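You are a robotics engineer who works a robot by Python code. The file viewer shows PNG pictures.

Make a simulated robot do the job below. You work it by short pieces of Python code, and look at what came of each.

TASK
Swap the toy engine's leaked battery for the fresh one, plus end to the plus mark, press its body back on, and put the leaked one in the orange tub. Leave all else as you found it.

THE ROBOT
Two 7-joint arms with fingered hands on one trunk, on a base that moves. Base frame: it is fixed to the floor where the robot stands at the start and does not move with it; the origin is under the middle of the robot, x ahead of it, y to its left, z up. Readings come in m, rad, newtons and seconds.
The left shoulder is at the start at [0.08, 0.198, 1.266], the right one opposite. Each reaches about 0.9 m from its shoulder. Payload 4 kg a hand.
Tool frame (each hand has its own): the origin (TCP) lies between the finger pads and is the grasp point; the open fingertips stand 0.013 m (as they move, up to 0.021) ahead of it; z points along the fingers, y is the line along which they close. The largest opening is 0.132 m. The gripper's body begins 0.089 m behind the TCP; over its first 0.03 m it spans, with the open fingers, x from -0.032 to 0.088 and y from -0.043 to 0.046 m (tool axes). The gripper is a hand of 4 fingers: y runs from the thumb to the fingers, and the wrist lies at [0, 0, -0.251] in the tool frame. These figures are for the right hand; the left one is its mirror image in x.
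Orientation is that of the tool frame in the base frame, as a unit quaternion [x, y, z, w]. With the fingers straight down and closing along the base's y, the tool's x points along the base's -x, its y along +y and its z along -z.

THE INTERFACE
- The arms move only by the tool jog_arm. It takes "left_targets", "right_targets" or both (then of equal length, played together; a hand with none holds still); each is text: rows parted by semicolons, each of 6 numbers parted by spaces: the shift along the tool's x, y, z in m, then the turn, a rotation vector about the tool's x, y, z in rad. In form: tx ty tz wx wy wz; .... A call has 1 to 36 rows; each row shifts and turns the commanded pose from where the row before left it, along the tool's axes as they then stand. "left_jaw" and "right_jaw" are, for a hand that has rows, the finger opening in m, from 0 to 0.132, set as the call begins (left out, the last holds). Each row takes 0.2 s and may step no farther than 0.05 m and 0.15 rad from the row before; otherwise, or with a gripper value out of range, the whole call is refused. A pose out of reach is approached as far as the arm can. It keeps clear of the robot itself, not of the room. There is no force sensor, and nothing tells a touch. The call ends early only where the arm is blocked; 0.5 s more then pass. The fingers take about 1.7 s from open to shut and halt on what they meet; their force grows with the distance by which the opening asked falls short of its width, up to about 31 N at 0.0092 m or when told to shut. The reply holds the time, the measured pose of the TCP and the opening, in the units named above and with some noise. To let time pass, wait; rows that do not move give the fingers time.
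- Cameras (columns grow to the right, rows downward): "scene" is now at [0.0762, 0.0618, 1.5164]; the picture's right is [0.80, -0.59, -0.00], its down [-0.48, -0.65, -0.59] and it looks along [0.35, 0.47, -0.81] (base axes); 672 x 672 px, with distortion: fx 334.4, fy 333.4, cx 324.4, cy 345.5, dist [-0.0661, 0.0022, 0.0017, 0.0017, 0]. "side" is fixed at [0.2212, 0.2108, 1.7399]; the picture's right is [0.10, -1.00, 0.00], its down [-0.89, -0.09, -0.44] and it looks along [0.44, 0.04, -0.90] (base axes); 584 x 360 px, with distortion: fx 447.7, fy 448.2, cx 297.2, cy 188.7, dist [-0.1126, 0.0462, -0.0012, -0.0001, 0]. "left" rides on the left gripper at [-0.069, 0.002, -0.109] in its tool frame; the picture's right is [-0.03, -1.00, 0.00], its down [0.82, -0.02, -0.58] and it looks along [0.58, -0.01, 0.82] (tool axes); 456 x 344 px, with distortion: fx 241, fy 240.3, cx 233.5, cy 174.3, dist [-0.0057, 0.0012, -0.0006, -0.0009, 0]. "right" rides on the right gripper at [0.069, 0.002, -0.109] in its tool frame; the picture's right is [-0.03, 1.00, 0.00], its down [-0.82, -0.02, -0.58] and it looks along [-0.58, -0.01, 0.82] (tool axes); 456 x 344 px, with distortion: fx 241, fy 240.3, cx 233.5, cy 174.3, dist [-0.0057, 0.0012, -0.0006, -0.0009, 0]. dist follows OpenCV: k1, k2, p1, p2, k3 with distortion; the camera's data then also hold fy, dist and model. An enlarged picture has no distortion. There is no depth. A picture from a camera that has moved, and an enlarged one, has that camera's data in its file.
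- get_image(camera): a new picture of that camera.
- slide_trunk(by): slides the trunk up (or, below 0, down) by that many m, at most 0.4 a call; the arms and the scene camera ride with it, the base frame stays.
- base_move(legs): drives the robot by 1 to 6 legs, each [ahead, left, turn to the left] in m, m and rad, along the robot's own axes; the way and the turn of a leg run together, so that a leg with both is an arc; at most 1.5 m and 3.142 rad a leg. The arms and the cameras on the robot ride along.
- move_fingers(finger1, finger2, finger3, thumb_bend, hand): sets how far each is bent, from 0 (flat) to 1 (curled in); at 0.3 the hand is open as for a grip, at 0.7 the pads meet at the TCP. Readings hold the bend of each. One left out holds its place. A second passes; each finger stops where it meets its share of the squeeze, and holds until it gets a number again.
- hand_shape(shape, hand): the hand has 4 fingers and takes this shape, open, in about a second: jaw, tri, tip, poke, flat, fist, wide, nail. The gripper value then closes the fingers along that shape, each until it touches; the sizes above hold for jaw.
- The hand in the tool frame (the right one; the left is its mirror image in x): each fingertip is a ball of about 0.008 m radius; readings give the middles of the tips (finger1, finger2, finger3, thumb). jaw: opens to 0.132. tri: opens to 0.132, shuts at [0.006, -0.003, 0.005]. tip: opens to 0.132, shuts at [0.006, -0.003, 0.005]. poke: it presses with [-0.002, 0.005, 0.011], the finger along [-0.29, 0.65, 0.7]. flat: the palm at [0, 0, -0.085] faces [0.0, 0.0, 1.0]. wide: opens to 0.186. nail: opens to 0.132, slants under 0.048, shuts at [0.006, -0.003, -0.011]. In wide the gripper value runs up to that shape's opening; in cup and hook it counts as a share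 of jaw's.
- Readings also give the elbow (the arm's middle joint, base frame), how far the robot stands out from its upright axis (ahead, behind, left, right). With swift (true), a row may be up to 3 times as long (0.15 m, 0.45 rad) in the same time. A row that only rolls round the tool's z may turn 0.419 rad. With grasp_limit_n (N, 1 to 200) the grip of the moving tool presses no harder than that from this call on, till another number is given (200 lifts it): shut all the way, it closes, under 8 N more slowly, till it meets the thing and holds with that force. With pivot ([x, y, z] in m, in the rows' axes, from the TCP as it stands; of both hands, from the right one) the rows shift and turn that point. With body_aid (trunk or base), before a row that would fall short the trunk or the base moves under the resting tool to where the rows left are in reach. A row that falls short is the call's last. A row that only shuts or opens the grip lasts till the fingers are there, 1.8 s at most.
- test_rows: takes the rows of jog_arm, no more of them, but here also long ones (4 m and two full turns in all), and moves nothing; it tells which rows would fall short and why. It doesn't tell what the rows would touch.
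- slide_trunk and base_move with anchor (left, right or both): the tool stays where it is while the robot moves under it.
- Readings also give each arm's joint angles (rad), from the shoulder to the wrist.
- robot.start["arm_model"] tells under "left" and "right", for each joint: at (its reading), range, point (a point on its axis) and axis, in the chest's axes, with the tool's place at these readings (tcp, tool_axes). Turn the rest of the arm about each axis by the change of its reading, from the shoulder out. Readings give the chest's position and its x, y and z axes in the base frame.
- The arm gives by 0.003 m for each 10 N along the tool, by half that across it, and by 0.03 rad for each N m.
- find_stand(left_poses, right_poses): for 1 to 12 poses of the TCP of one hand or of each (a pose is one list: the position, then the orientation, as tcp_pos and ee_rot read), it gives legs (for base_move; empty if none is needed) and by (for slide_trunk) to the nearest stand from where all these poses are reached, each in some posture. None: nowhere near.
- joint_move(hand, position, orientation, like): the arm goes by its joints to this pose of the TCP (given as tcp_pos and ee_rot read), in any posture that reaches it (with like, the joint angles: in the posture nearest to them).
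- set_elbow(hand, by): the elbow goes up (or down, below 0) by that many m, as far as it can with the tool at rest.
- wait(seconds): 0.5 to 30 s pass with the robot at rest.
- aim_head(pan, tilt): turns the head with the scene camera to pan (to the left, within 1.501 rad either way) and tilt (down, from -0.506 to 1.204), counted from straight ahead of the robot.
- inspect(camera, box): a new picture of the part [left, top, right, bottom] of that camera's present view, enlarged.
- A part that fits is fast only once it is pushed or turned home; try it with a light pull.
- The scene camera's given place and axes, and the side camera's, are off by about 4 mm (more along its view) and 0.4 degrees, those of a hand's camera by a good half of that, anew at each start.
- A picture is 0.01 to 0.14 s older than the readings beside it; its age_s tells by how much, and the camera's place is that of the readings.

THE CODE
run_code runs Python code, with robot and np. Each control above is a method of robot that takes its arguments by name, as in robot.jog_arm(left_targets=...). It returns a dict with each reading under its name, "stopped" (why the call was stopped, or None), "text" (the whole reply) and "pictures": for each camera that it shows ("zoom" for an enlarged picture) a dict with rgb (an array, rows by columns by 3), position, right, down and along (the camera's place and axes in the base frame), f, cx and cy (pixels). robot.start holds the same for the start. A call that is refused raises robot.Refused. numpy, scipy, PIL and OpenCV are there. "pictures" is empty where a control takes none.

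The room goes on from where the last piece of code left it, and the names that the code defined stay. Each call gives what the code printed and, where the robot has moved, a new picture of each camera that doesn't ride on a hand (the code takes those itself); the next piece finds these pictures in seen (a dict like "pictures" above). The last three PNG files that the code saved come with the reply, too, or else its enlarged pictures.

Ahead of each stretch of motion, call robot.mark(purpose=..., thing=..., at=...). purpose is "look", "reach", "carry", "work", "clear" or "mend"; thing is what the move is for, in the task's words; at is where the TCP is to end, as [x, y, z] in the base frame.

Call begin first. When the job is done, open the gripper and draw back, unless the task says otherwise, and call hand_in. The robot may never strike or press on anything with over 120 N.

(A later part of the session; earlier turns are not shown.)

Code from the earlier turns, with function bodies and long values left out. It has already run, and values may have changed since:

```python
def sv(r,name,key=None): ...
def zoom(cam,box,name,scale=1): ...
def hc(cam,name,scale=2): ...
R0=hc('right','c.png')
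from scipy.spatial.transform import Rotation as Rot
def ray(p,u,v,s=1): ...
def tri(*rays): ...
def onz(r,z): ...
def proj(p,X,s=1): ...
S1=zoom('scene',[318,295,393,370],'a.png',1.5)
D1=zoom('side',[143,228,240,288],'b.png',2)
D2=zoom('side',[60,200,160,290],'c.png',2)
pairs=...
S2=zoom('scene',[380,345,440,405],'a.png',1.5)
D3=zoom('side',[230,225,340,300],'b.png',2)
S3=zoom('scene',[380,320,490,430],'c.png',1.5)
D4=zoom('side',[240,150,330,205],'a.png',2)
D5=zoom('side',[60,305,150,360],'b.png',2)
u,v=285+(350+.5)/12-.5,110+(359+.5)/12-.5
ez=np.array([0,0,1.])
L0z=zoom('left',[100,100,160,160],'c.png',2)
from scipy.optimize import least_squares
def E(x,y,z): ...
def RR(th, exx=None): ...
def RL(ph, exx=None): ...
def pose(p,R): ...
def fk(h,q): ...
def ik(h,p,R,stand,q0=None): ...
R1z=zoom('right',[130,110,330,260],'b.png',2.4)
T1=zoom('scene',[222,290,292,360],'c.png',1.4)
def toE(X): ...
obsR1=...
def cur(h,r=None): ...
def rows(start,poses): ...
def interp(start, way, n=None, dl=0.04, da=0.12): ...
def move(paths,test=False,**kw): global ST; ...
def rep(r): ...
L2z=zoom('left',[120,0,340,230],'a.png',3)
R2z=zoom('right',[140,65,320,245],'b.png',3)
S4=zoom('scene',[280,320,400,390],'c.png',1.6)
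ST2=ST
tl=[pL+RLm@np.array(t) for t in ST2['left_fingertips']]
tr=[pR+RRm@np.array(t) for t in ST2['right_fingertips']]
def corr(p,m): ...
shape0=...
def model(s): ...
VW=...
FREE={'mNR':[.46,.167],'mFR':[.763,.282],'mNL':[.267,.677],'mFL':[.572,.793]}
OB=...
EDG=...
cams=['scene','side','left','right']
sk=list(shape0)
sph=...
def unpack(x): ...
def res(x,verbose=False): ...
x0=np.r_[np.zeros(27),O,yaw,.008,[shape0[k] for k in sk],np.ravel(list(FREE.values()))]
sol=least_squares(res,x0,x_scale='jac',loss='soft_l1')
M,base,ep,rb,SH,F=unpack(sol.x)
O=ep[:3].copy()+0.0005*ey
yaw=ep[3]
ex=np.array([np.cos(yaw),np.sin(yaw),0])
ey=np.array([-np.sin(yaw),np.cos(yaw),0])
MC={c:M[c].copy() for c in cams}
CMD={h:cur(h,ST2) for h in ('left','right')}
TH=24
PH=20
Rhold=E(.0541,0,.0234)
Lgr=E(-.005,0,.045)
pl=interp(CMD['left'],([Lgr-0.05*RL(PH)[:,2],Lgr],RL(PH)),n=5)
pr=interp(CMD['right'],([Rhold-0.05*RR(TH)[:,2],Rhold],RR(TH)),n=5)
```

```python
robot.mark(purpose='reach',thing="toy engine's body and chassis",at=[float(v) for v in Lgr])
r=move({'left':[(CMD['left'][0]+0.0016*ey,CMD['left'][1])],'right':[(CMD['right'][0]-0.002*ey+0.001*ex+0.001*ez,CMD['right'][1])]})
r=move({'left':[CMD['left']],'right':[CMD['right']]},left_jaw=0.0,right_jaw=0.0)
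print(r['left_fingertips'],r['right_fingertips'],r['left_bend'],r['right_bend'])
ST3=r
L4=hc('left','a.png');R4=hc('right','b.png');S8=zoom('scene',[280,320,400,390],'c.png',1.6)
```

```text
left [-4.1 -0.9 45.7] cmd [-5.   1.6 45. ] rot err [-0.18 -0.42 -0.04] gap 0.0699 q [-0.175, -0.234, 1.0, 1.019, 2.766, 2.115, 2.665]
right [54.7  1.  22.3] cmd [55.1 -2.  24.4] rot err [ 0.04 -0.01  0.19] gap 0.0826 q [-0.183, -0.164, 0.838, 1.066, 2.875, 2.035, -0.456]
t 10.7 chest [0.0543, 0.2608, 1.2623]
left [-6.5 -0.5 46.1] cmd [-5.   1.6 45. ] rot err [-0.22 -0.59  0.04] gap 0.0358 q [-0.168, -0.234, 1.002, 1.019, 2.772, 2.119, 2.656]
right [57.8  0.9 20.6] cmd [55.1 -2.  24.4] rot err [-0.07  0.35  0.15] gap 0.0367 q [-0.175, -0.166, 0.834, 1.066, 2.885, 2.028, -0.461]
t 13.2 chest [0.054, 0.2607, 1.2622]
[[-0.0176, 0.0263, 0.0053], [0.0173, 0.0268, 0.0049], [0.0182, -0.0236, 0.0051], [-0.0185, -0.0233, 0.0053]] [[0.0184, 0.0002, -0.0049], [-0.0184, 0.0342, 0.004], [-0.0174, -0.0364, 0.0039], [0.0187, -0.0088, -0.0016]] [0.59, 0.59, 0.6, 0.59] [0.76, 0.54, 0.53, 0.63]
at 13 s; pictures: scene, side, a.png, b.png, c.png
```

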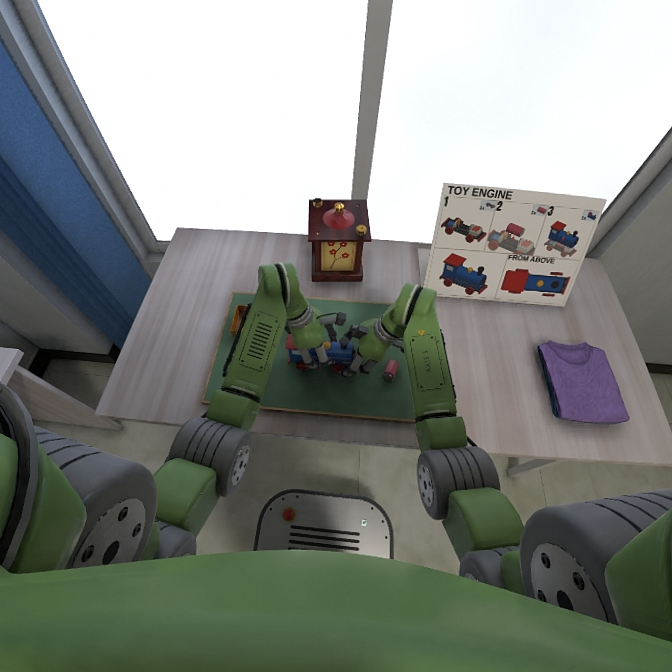

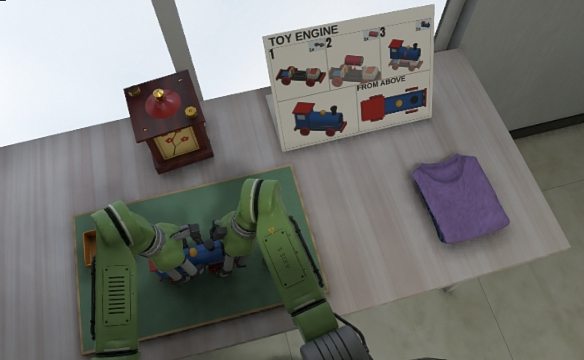

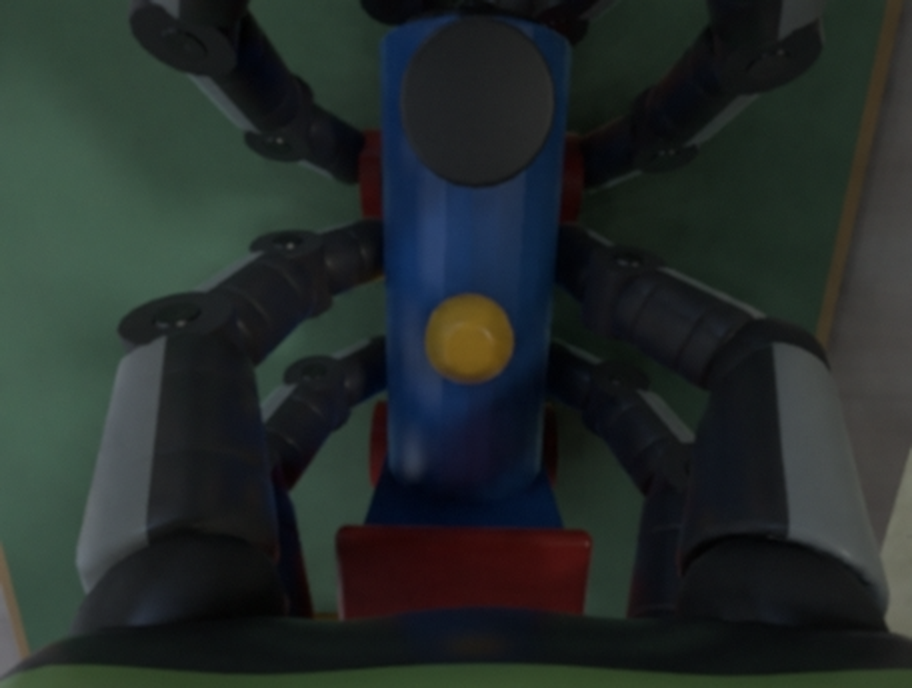

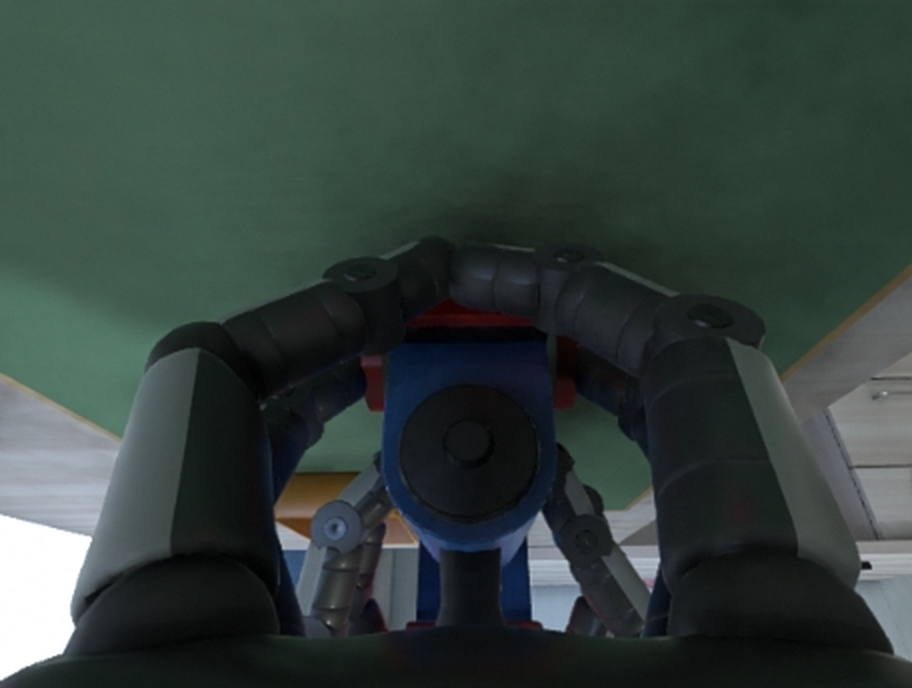

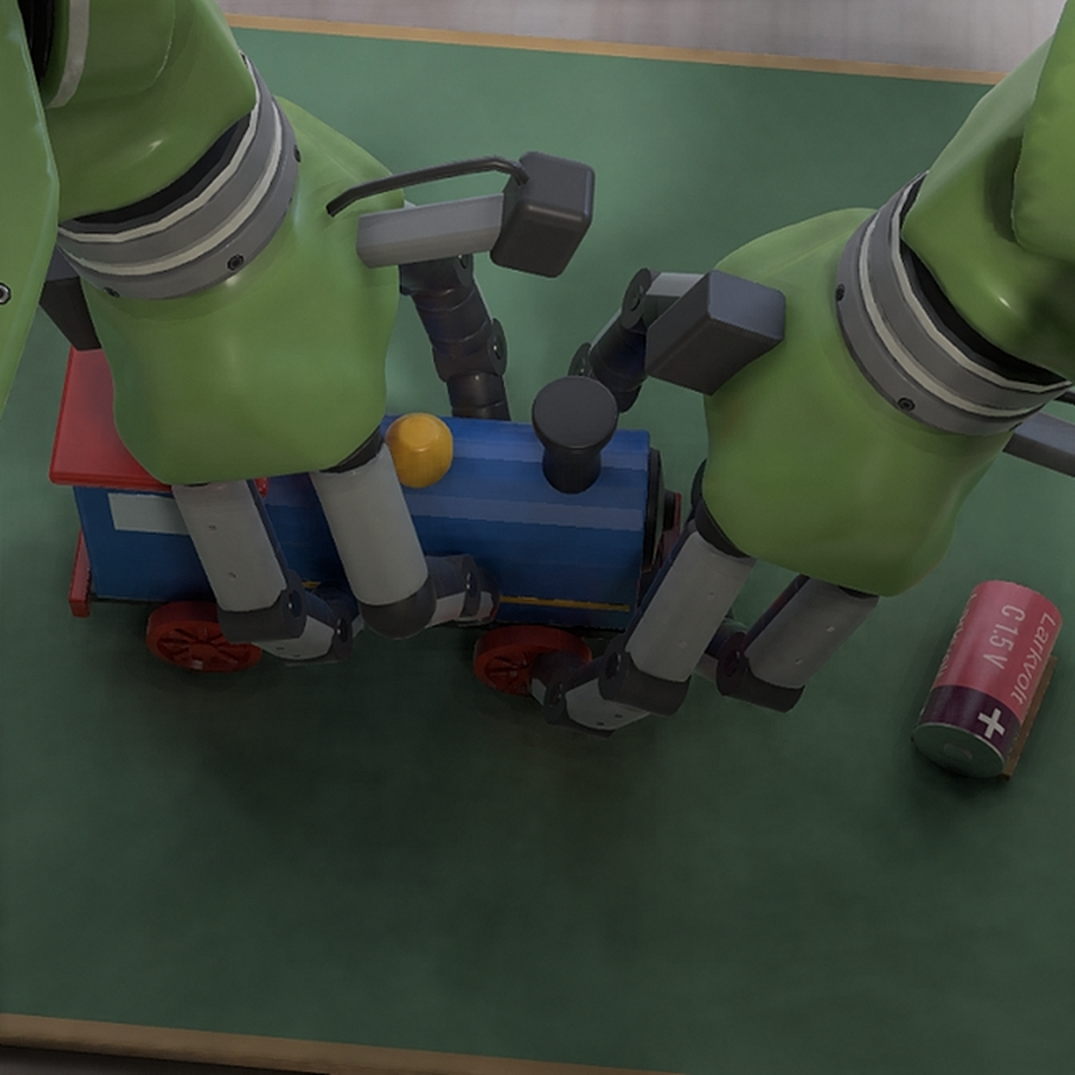

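```python
robot.mark(purpose='work',thing="toy engine's body",at=[float(v) for v in Lgr+0.03*ez])
l0=CMD['left'][0]-0.0022*ex+0.0004*ez;r0=CMD['right'][0]+0.003*ex-0.0017*ez
pl=[(l0+z*ez,CMD['left'][1]) for z in (0,0.002,0.004,0.0065,0.009,0.012)]
r=move({'left':pl,'right':[(r0,CMD['right'][1])]})
print(r['left_fingertips'],r['right_fingertips'])
L5=hc('left','a.png');R5=hc('right','b.png');S9=zoom('scene',[280,320,400,390],'c.png',1.6)
```

```text
left [-7.8  1.  56.7] cmd [-7.2  1.6 57.4] rot err [-0.18 -0.26  0.12] gap 0.0358 q [-0.169, -0.239, 1.03, 1.025, 2.74, 2.161, 2.642]
right [58.4  1.2 20.8] cmd [58.1 -2.  22.7] rot err [-0.01 -0.18  0.11] gap 0.036 q [-0.178, -0.166, 0.838, 1.066, 2.873, 2.033, -0.463]
t 15.0 chest [0.0543, 0.261, 1.2623]
[[-0.0181, 0.0277, 0.0052], [0.0178, 0.0262, 0.0054], [0.0182, -0.0236, 0.0051], [-0.0188, -0.0238, 0.0042]] [[0.0185, 0.0015, -0.0045], [-0.0184, 0.0348, 0.0054], [-0.0186, -0.0369, 0.0046], [0.0189, -0.0095, -0.0005]]
at 15 s; pictures: scene, side, a.png, b.png, c.png
```

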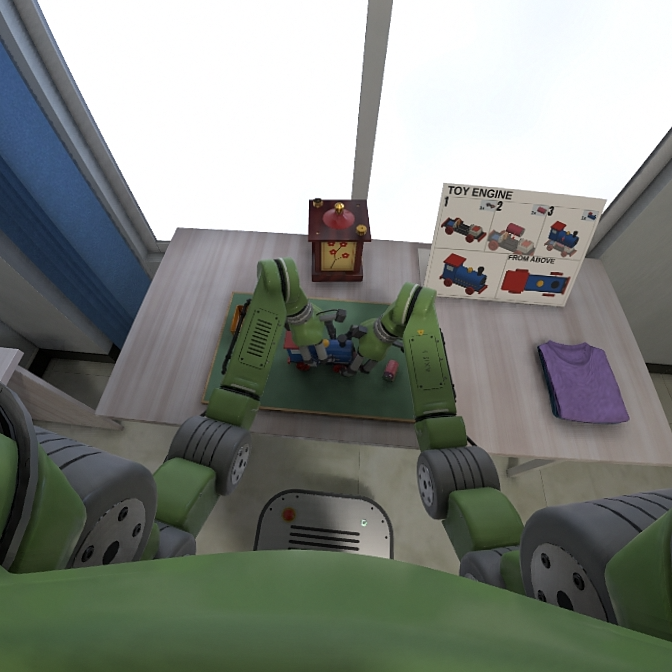

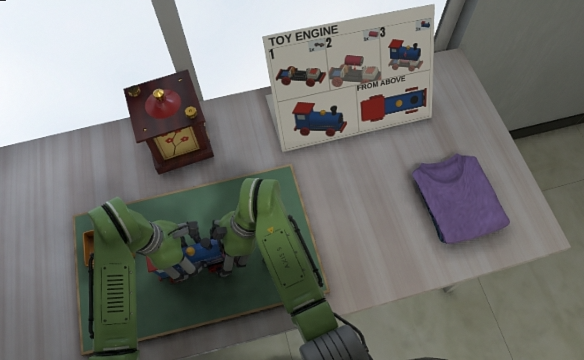

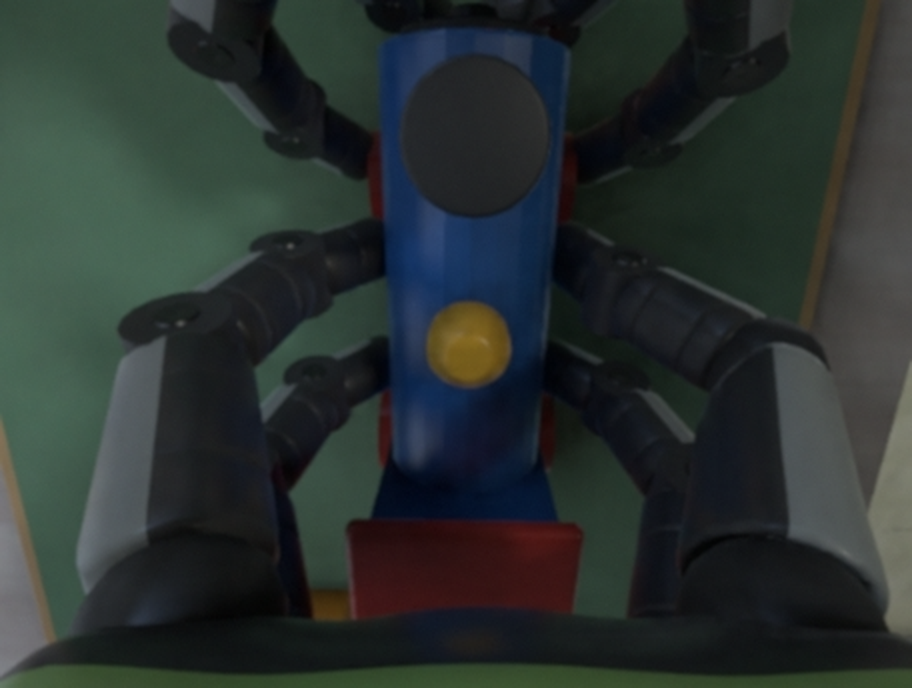

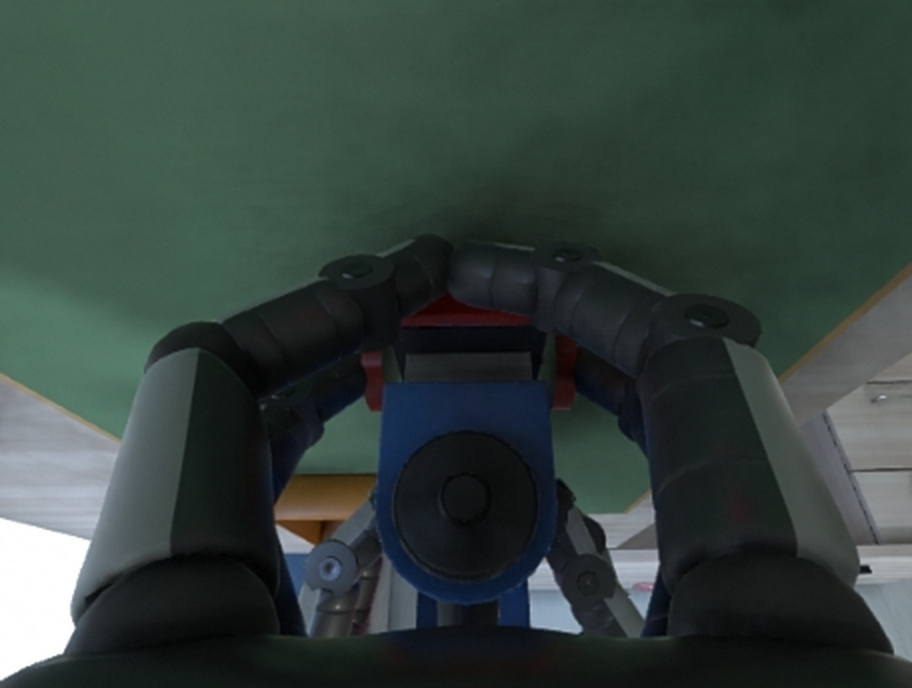

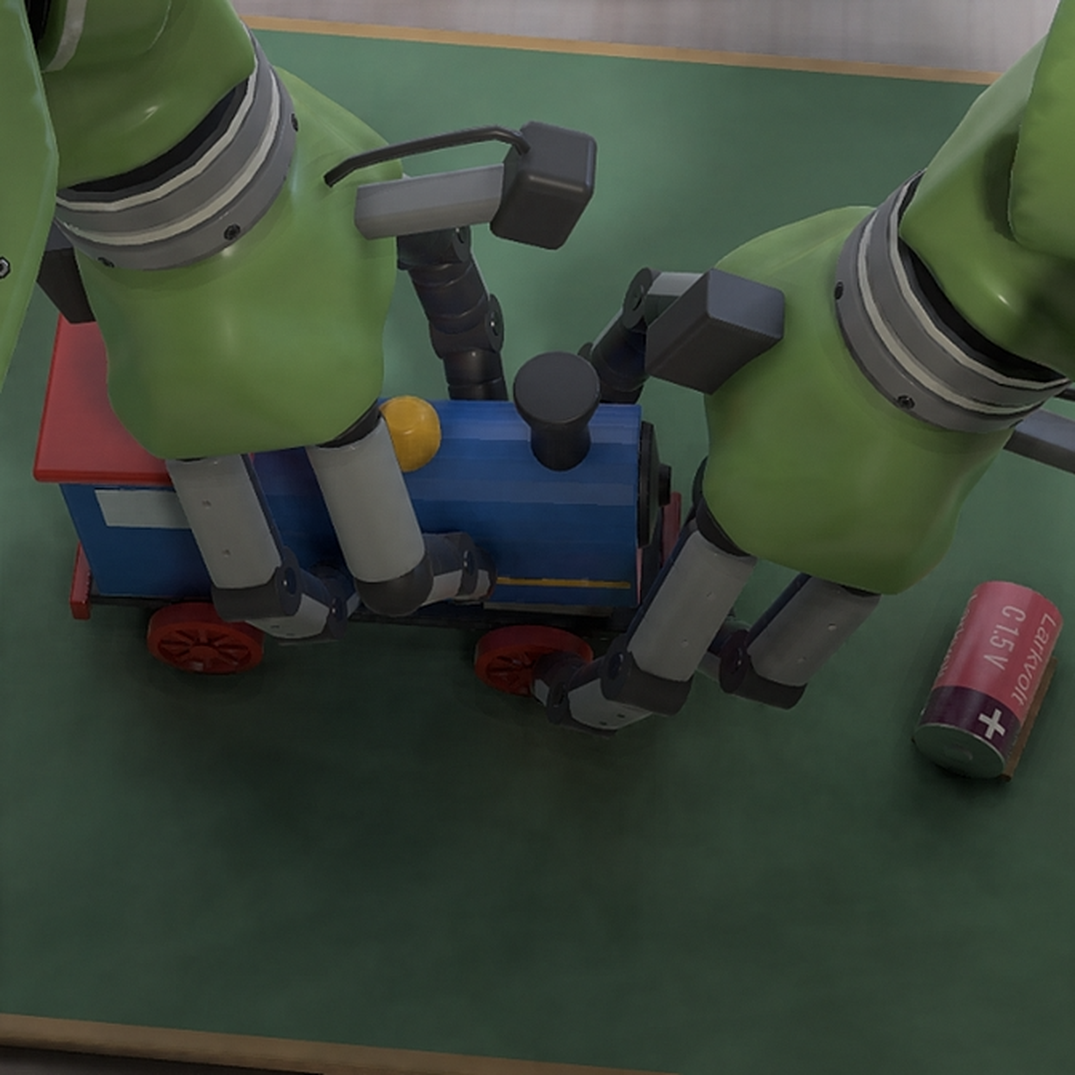

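```python
S10=zoom('scene',[283,338,343,383],'a.png',1.6)
D8=zoom('side',[143,228,240,288],'b.png',2)
R5z=zoom('right',[160,140,310,320],'c.png',3)
```

```text
at 15 s; pictures: a.png, b.png, c.png
```

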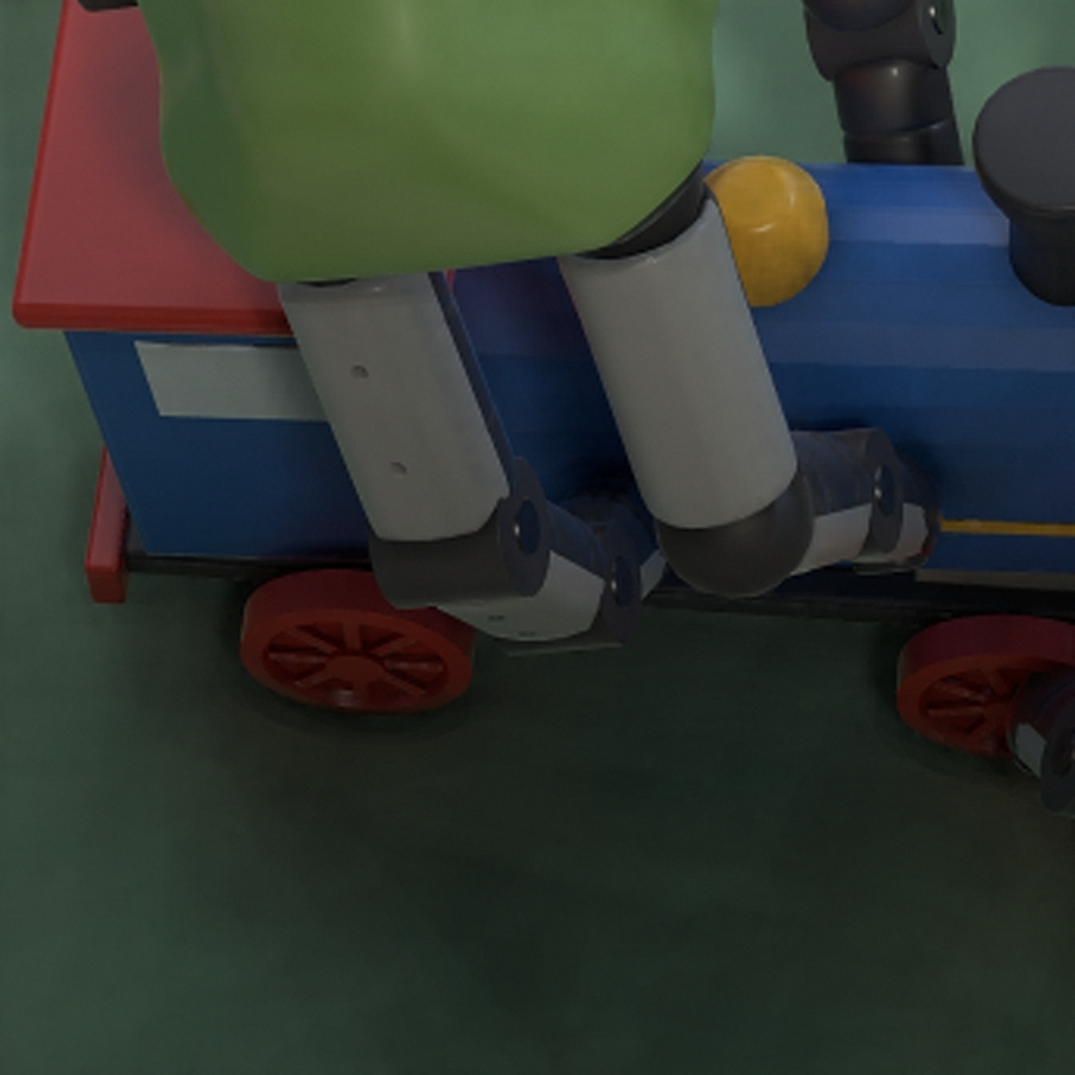

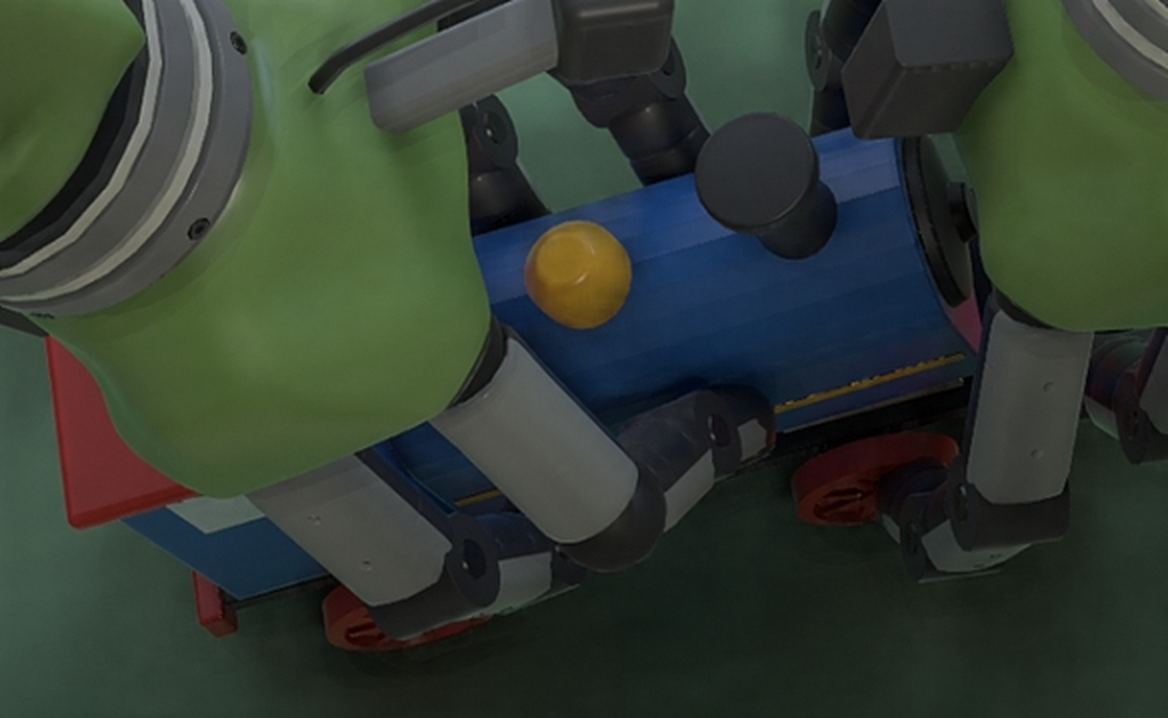

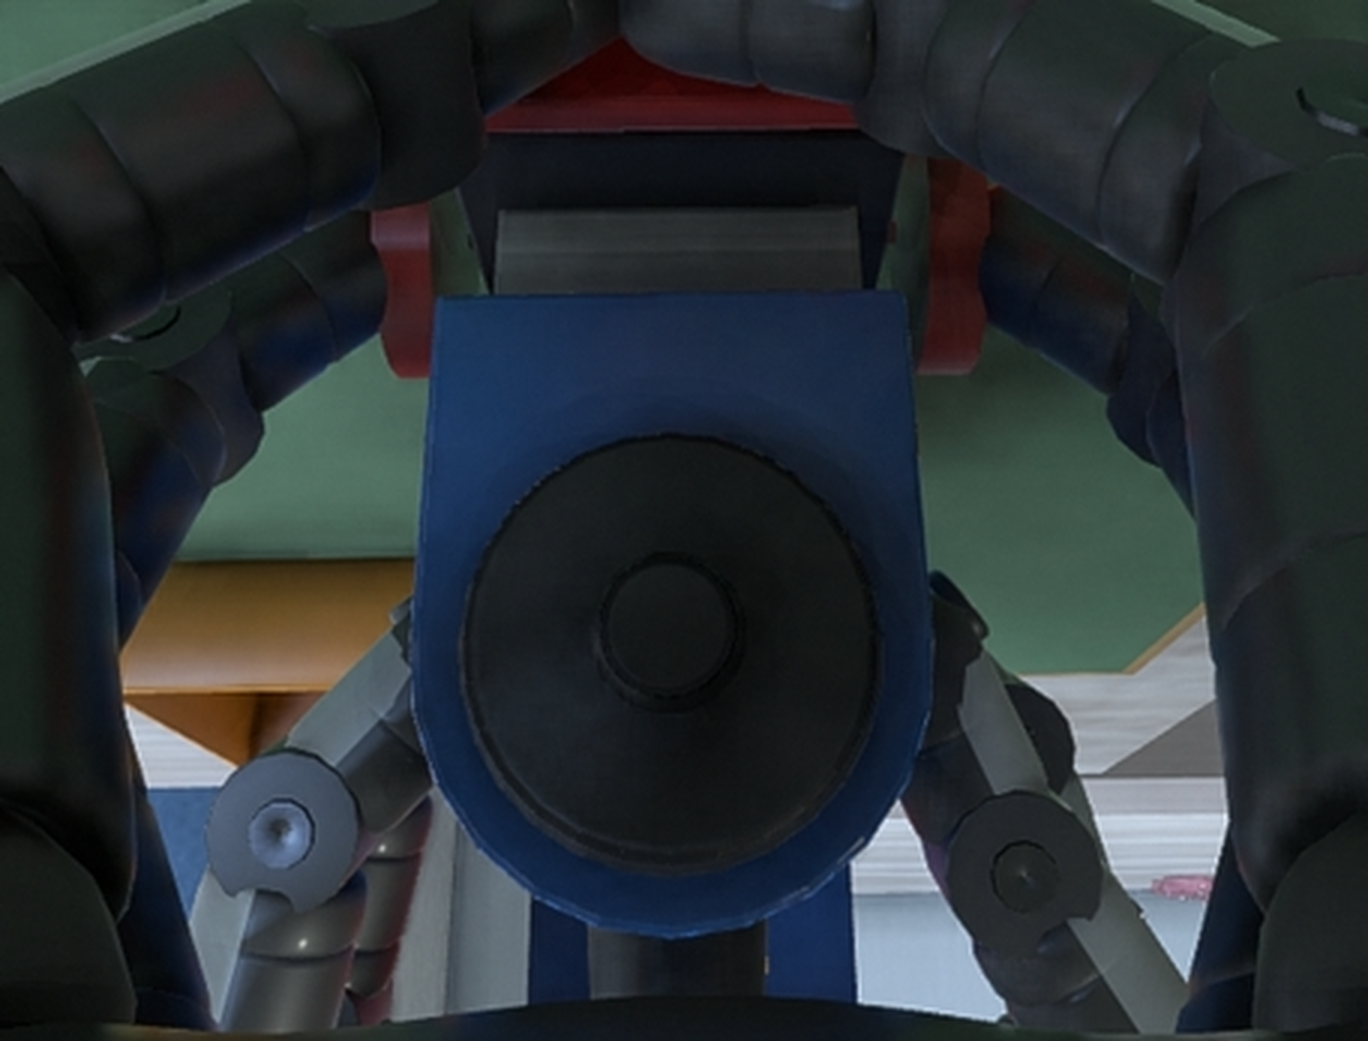

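```python
MB=model(SH)
MB['win tl']=(SH['xw1'],-SH['wc'],SH['hw']+19)
def BE(): return np.stack([ex,ey,ez],1)
def fitpose(obs,pts,x0=np.zeros(6),prior=None):
    def place(x,v): return O+BE()@(x[:3]/1000+Rot.from_rotvec(np.radians(x[3:])).as_matrix()@np.array(v)/1000)
    def f(x):
        out=[]
        for p,sc,c,k,uv in obs:
            X=place(x,pts[k]);out+=list((proj(corr(p,MC[c]),X,sc)[0]-uv)*np.linalg.norm(X-p['position'])/(p['f']*sc)*1000)
        if prior is not None: out+=list((x-x0)*prior)
        return np.array(out)
    s=least_squares(f,x0,loss='soft_l1',f_scale=0.7);print('pose mm/deg',np.round(s.x,2),'res',np.round(s.fun,1));return s.x
ob=[(S10,1.6,'scene',k,v) for k,v in {'roof near rear':(14,308),'win bl':(160,414),'cab bottom rear':(146,556),'dome':(763,198)}.items()]
ob+=[(D8,2,'side',k,v) for k,v in {'roof near rear':(66,522),'win bl':(206,533),'cab bottom rear':(235,599),'dome':(565,255),'chim':(757,172),'stripe front':(964,356),'stripe rear':(455,502)}.items()]
ob+=[(R5z,3,'right',k,v) for k,v in {'boiler bot front':(904,291),'boiler bot front far':(437,297),'knob':(667,622)}.items()]
ob+=[(S9,1.6,'scene',k,v) for k,v in {'chim':(556,387),'stripe front':(630,585),'boiler bot front':(637,605)}.items()]
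ob+=[(L5,2,'left',k,v) for k,v in {'chim':(475,135),'dome':(466,352),'roof far front':(348,521),'roof near front':(582,525)}.items()]
xb=fitpose(ob,MB)
Rb_=Rot.from_rotvec(np.radians(xb[3:])).as_matrix()
for k in ['cab bottom rear','cab bottom front','boiler bot front']: print(k,np.round(xb[:3]+Rb_@np.array(MB[k])-np.array(MB[k]),1))
ob=[(S10,1.6,'scene','hub rear',(350,670)),(S9,1.6,'scene','hub front',(533,667)),(S9,1.6,'scene','buf far top front',(681,494))]
for p,sc,c,k,uv in ob: print(k,uv,proj(corr(p,MC[c]),O+BE()@np.array(MB[k])/1000,sc))
```

```text
pose mm/deg [ 1.1   1.02  8.11 -0.67 -5.65  0.31] res [ 0.3  0.2  0.5 -0.2  0.2 -0.8 -1.6 -0.9  0.4  0.3 -0.2 -0.1  0.2  0.
 -1.1  0.8 -1.4 -0.3 -0.7 -0.6 -0.2  0.2  0.4 -0.1  0.6 -0.2  0.6 -1.9
 -0.5 -0.  -0.1 -0.4  0.2 -0.1 -0.1 -1.9  0.5 -0.7 -0.6 -0.1  0.6 -0.2]
cab bottom rear [-0.6  0.8 -0.3]
cab bottom front [-0.8  1.   4.2]
boiler bot front [-1.3  1.6 14.1]
hub rear (350, 670) [[359.0779 664.0948]]
hub front (533, 667) [[534.443  677.2399]]
buf far top front (681, 494) [[684.5129 499.0143]]
at 15 s; pictures: none, as the robot has not moved
```

```python
def rotabout(pose_,c,rv):
    Rm=Rot.from_rotvec(rv).as_matrix();return (c+Rm@(pose_[0]-c),Rm@pose_[1])
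c=E(.058,0,.037)
pl=[]
for f_,dz in ((0.5,0.001),(1.0,0.003)):
    p_,R_=rotabout(CMD['left'],c,np.radians(5.0*f_)*ey);pl.append((p_+dz*ez,R_))
print([toE(p) for p,_ in pl])
robot.mark(purpose='work',thing="toy engine's body",at=[float(v) for v in pl[-1][0]])
r=move({'left':pl})
print(r['left_fingertips'],r['right_fingertips'])
L6=hc('left','a.png');R6=hc('right','b.png');S11=zoom('scene',[280,320,400,390],'c.png',1.6)
```

```text
[array([-6.2,  1.6, 61.2]), array([-5.2,  1.6, 66. ])]
left [-5.  -1.3 66. ] cmd [-5.2  1.6 66. ] rot err [-0.14 -0.17 -0.02] gap 0.0359 q [-0.223, -0.236, 1.072, 1.007, 2.618, 2.218, 2.653]
right [58.3 -0.7 20.4] cmd [58.1 -2.  22.7] rot err [-0.07 -0.09  0.12] gap 0.036 q [-0.178, -0.166, 0.838, 1.066, 2.873, 2.033, -0.463]
t 15.7 chest [0.0543, 0.2606, 1.2623]
[[-0.0181, 0.0277, 0.0052], [0.0178, 0.0262, 0.0054], [0.0182, -0.0236, 0.0051], [-0.0188, -0.0238, 0.0042]] [[0.0185, 0.0015, -0.0045], [-0.0184, 0.0348, 0.0054], [-0.0186, -0.0369, 0.0046], [0.0189, -0.0095, -0.0005]]
at 16 s; pictures: scene, side, a.png, b.png, c.png
```

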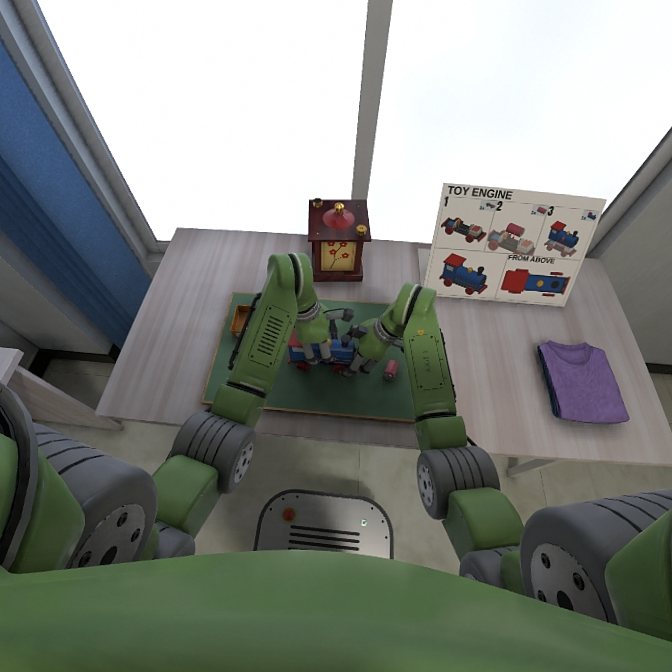

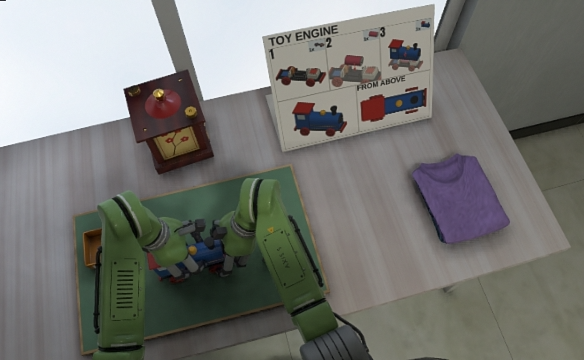

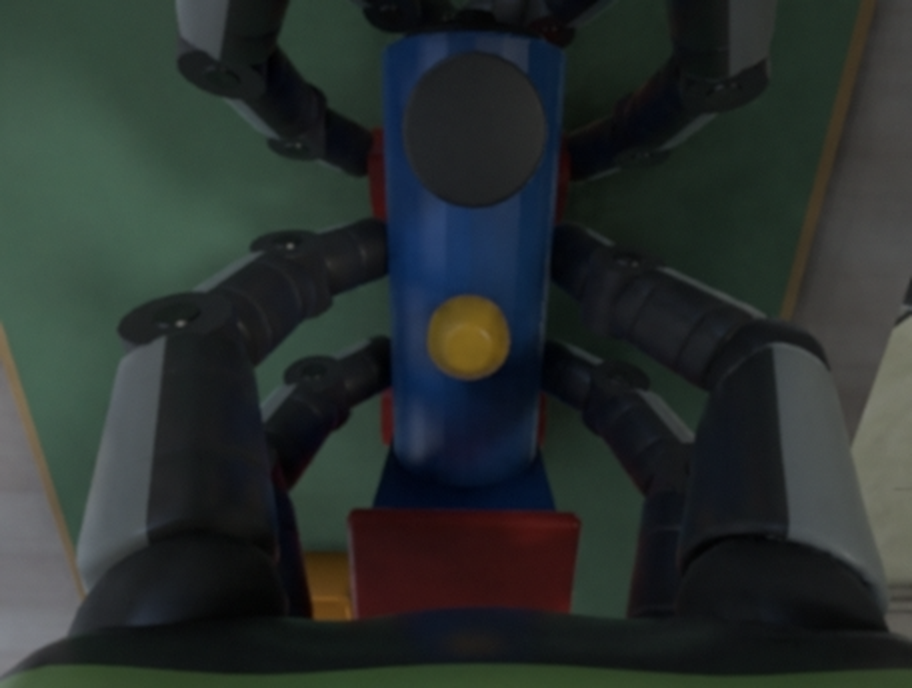

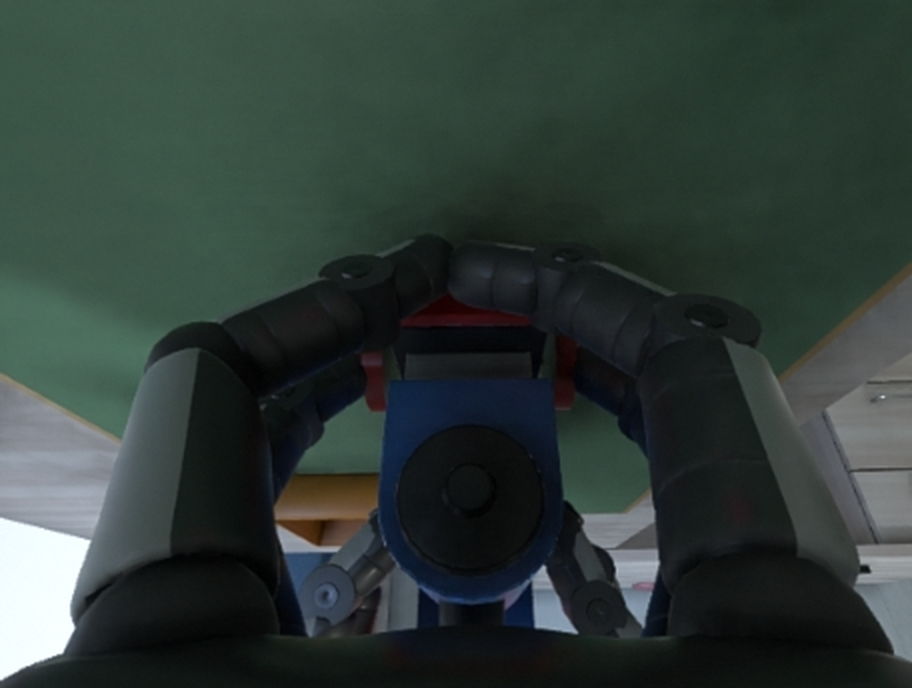

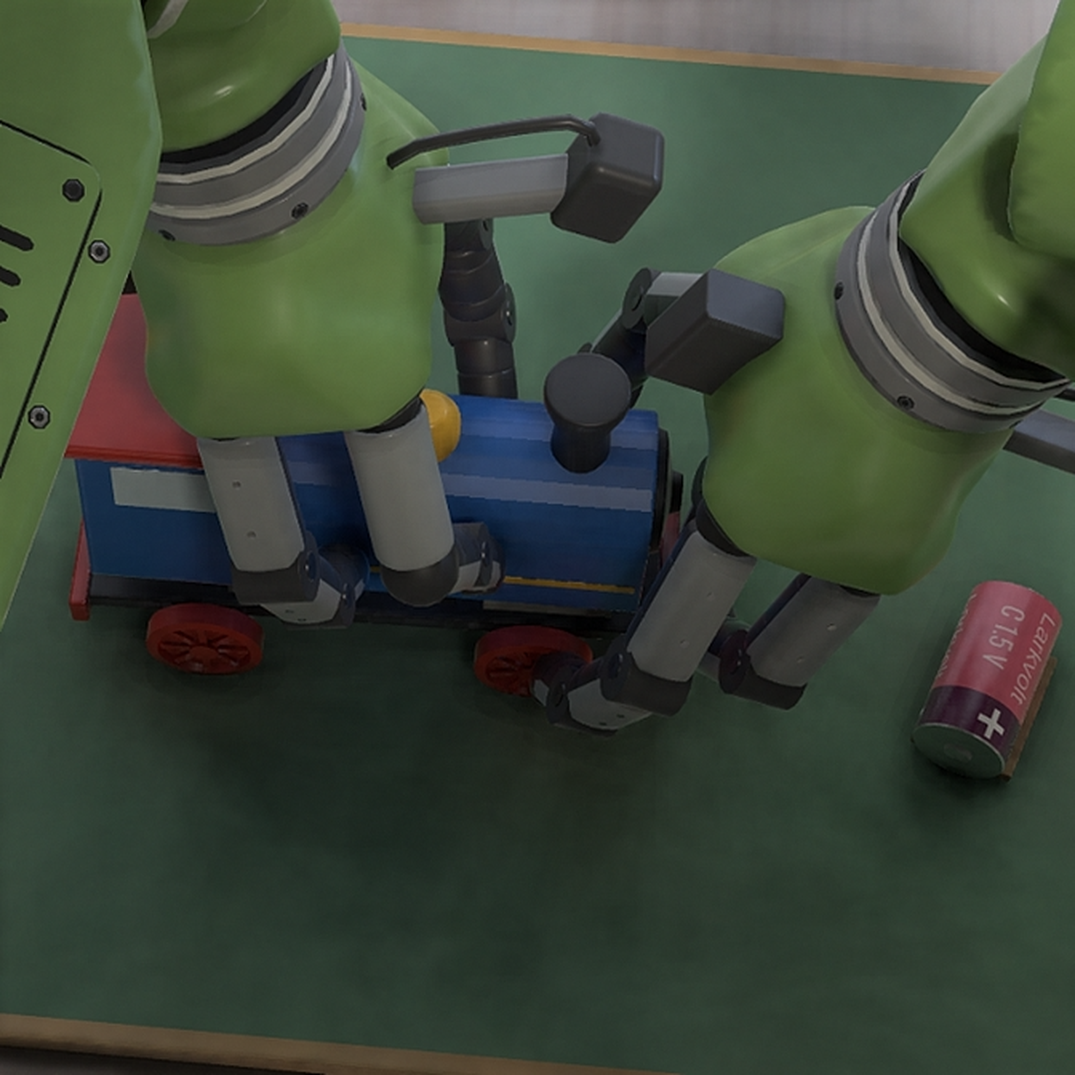

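```python
p0,Rl=CMD['left']
offs=[(0,0,8),(-2,0,15),(-9,0,22),(-22,0,30),(-45,-8,37),(-75,-25,38),(-105,-45,32),(-130,-62,18),(-145,-72,0),(-150,-75,-15)]
pl=[(p0+BE()@np.array(o)/1000,Rl) for o in offs]
robot.mark(purpose='carry',thing="toy engine's body",at=[float(v) for v in p0+BE()@np.array([-.15,-.075,-.035])])
r=move({'left':pl})
L7=hc('left','a.png');R7=hc('right','b.png');S12=zoom('scene',[280,320,400,390],'c.png',1.6)
```

```text
left [-155.4  -75.    53.5] cmd [-155.2  -73.4   51. ] rot err [-0.36 -0.05 -0.05] gap 0.0359 q [0.173, -0.606, 1.197, 1.239, 2.517, 2.381, 2.161]
right [57.9 -0.7 20.5] cmd [58.1 -2.  22.7] rot err [-0.07 -0.09  0.12] gap 0.036 q [-0.178, -0.171, 0.853, 1.051, 2.876, 2.03, -0.463]
t 18.3 chest [0.0528, 0.2611, 1.2603]
at 18 s; pictures: scene, side, a.png, b.png, c.png
```

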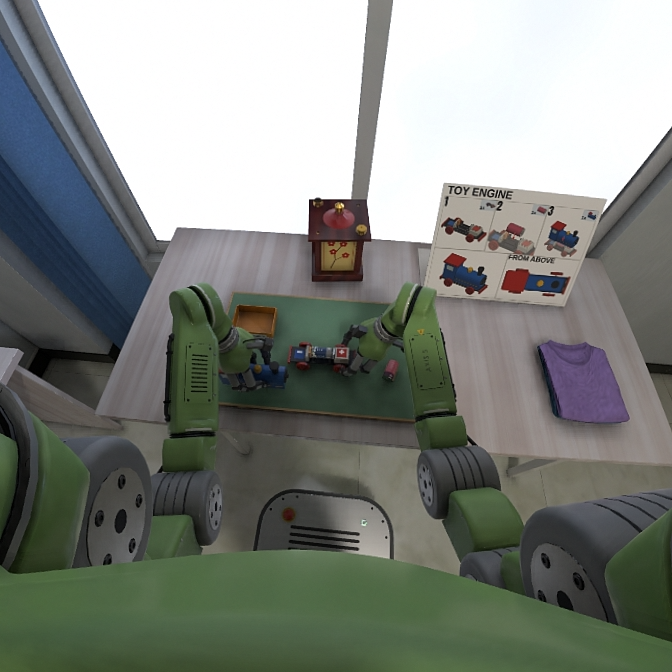

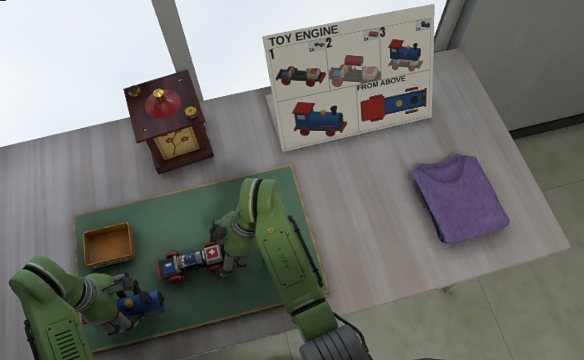

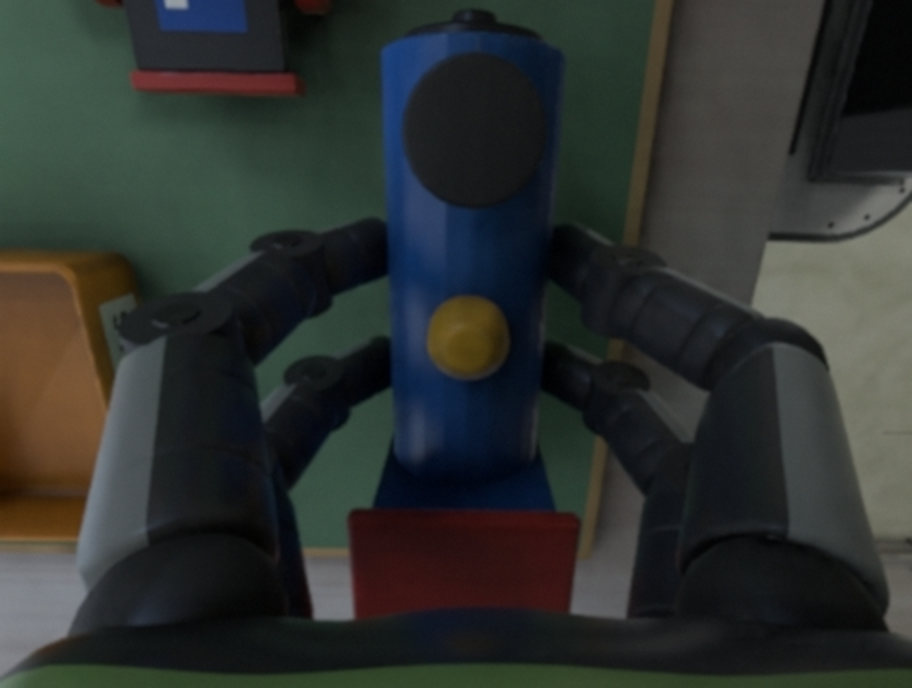

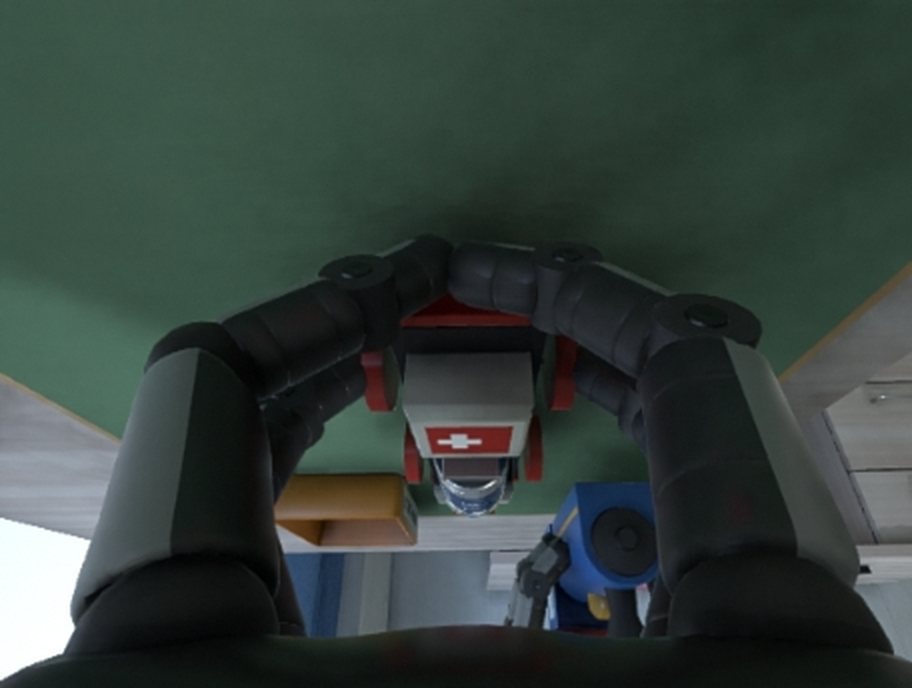

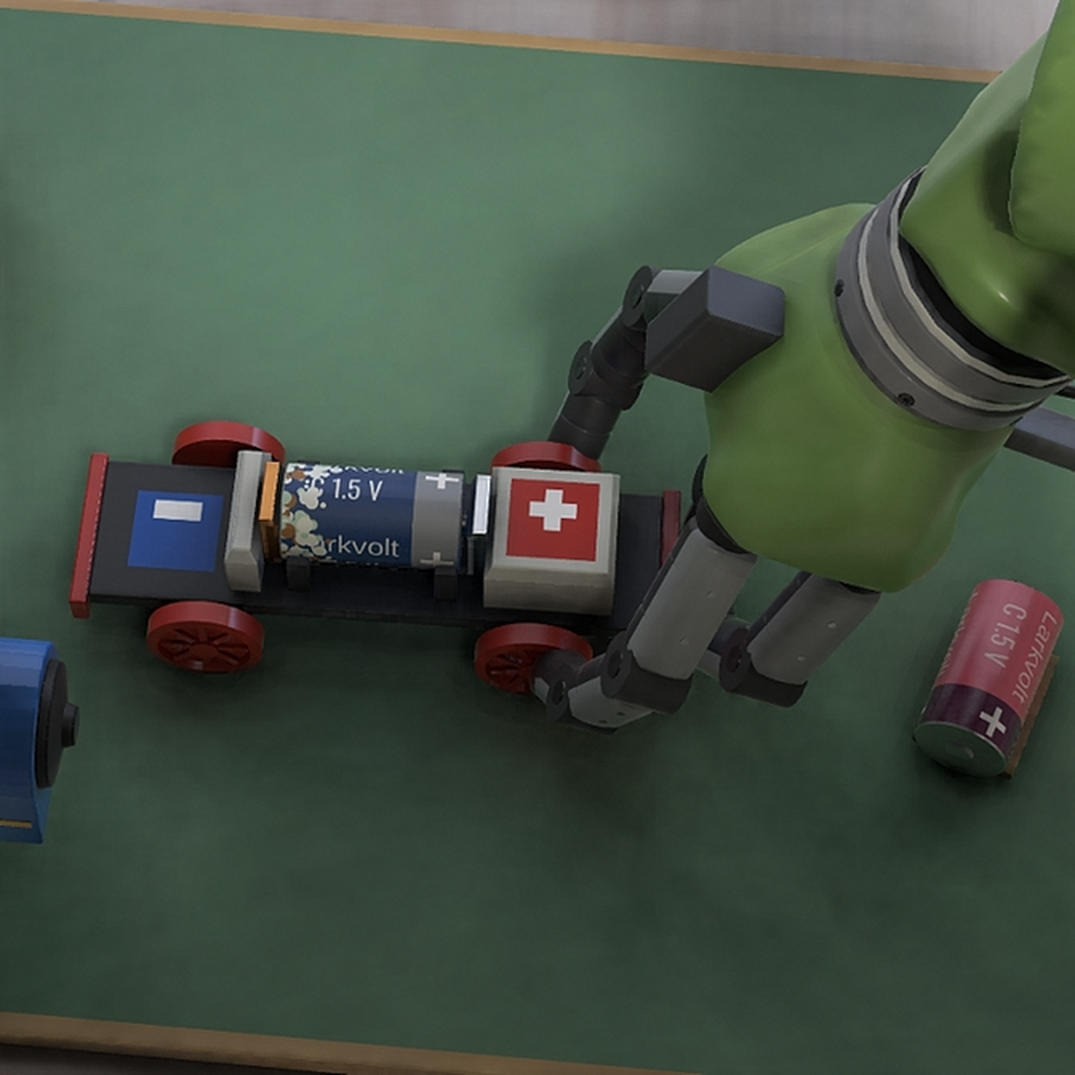

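```python
S13=zoom('scene',[295,335,355,380],'a.png',1.6)
D9=zoom('side',[152,236,228,290],'b.png',2)
R7z=zoom('right',[190,160,350,320],'c.png',3)
S14=zoom('scene',[215,340,300,405],'d.png',1.6)
```

```text
at 18 s; pictures: b.png, c.png, d.png
```

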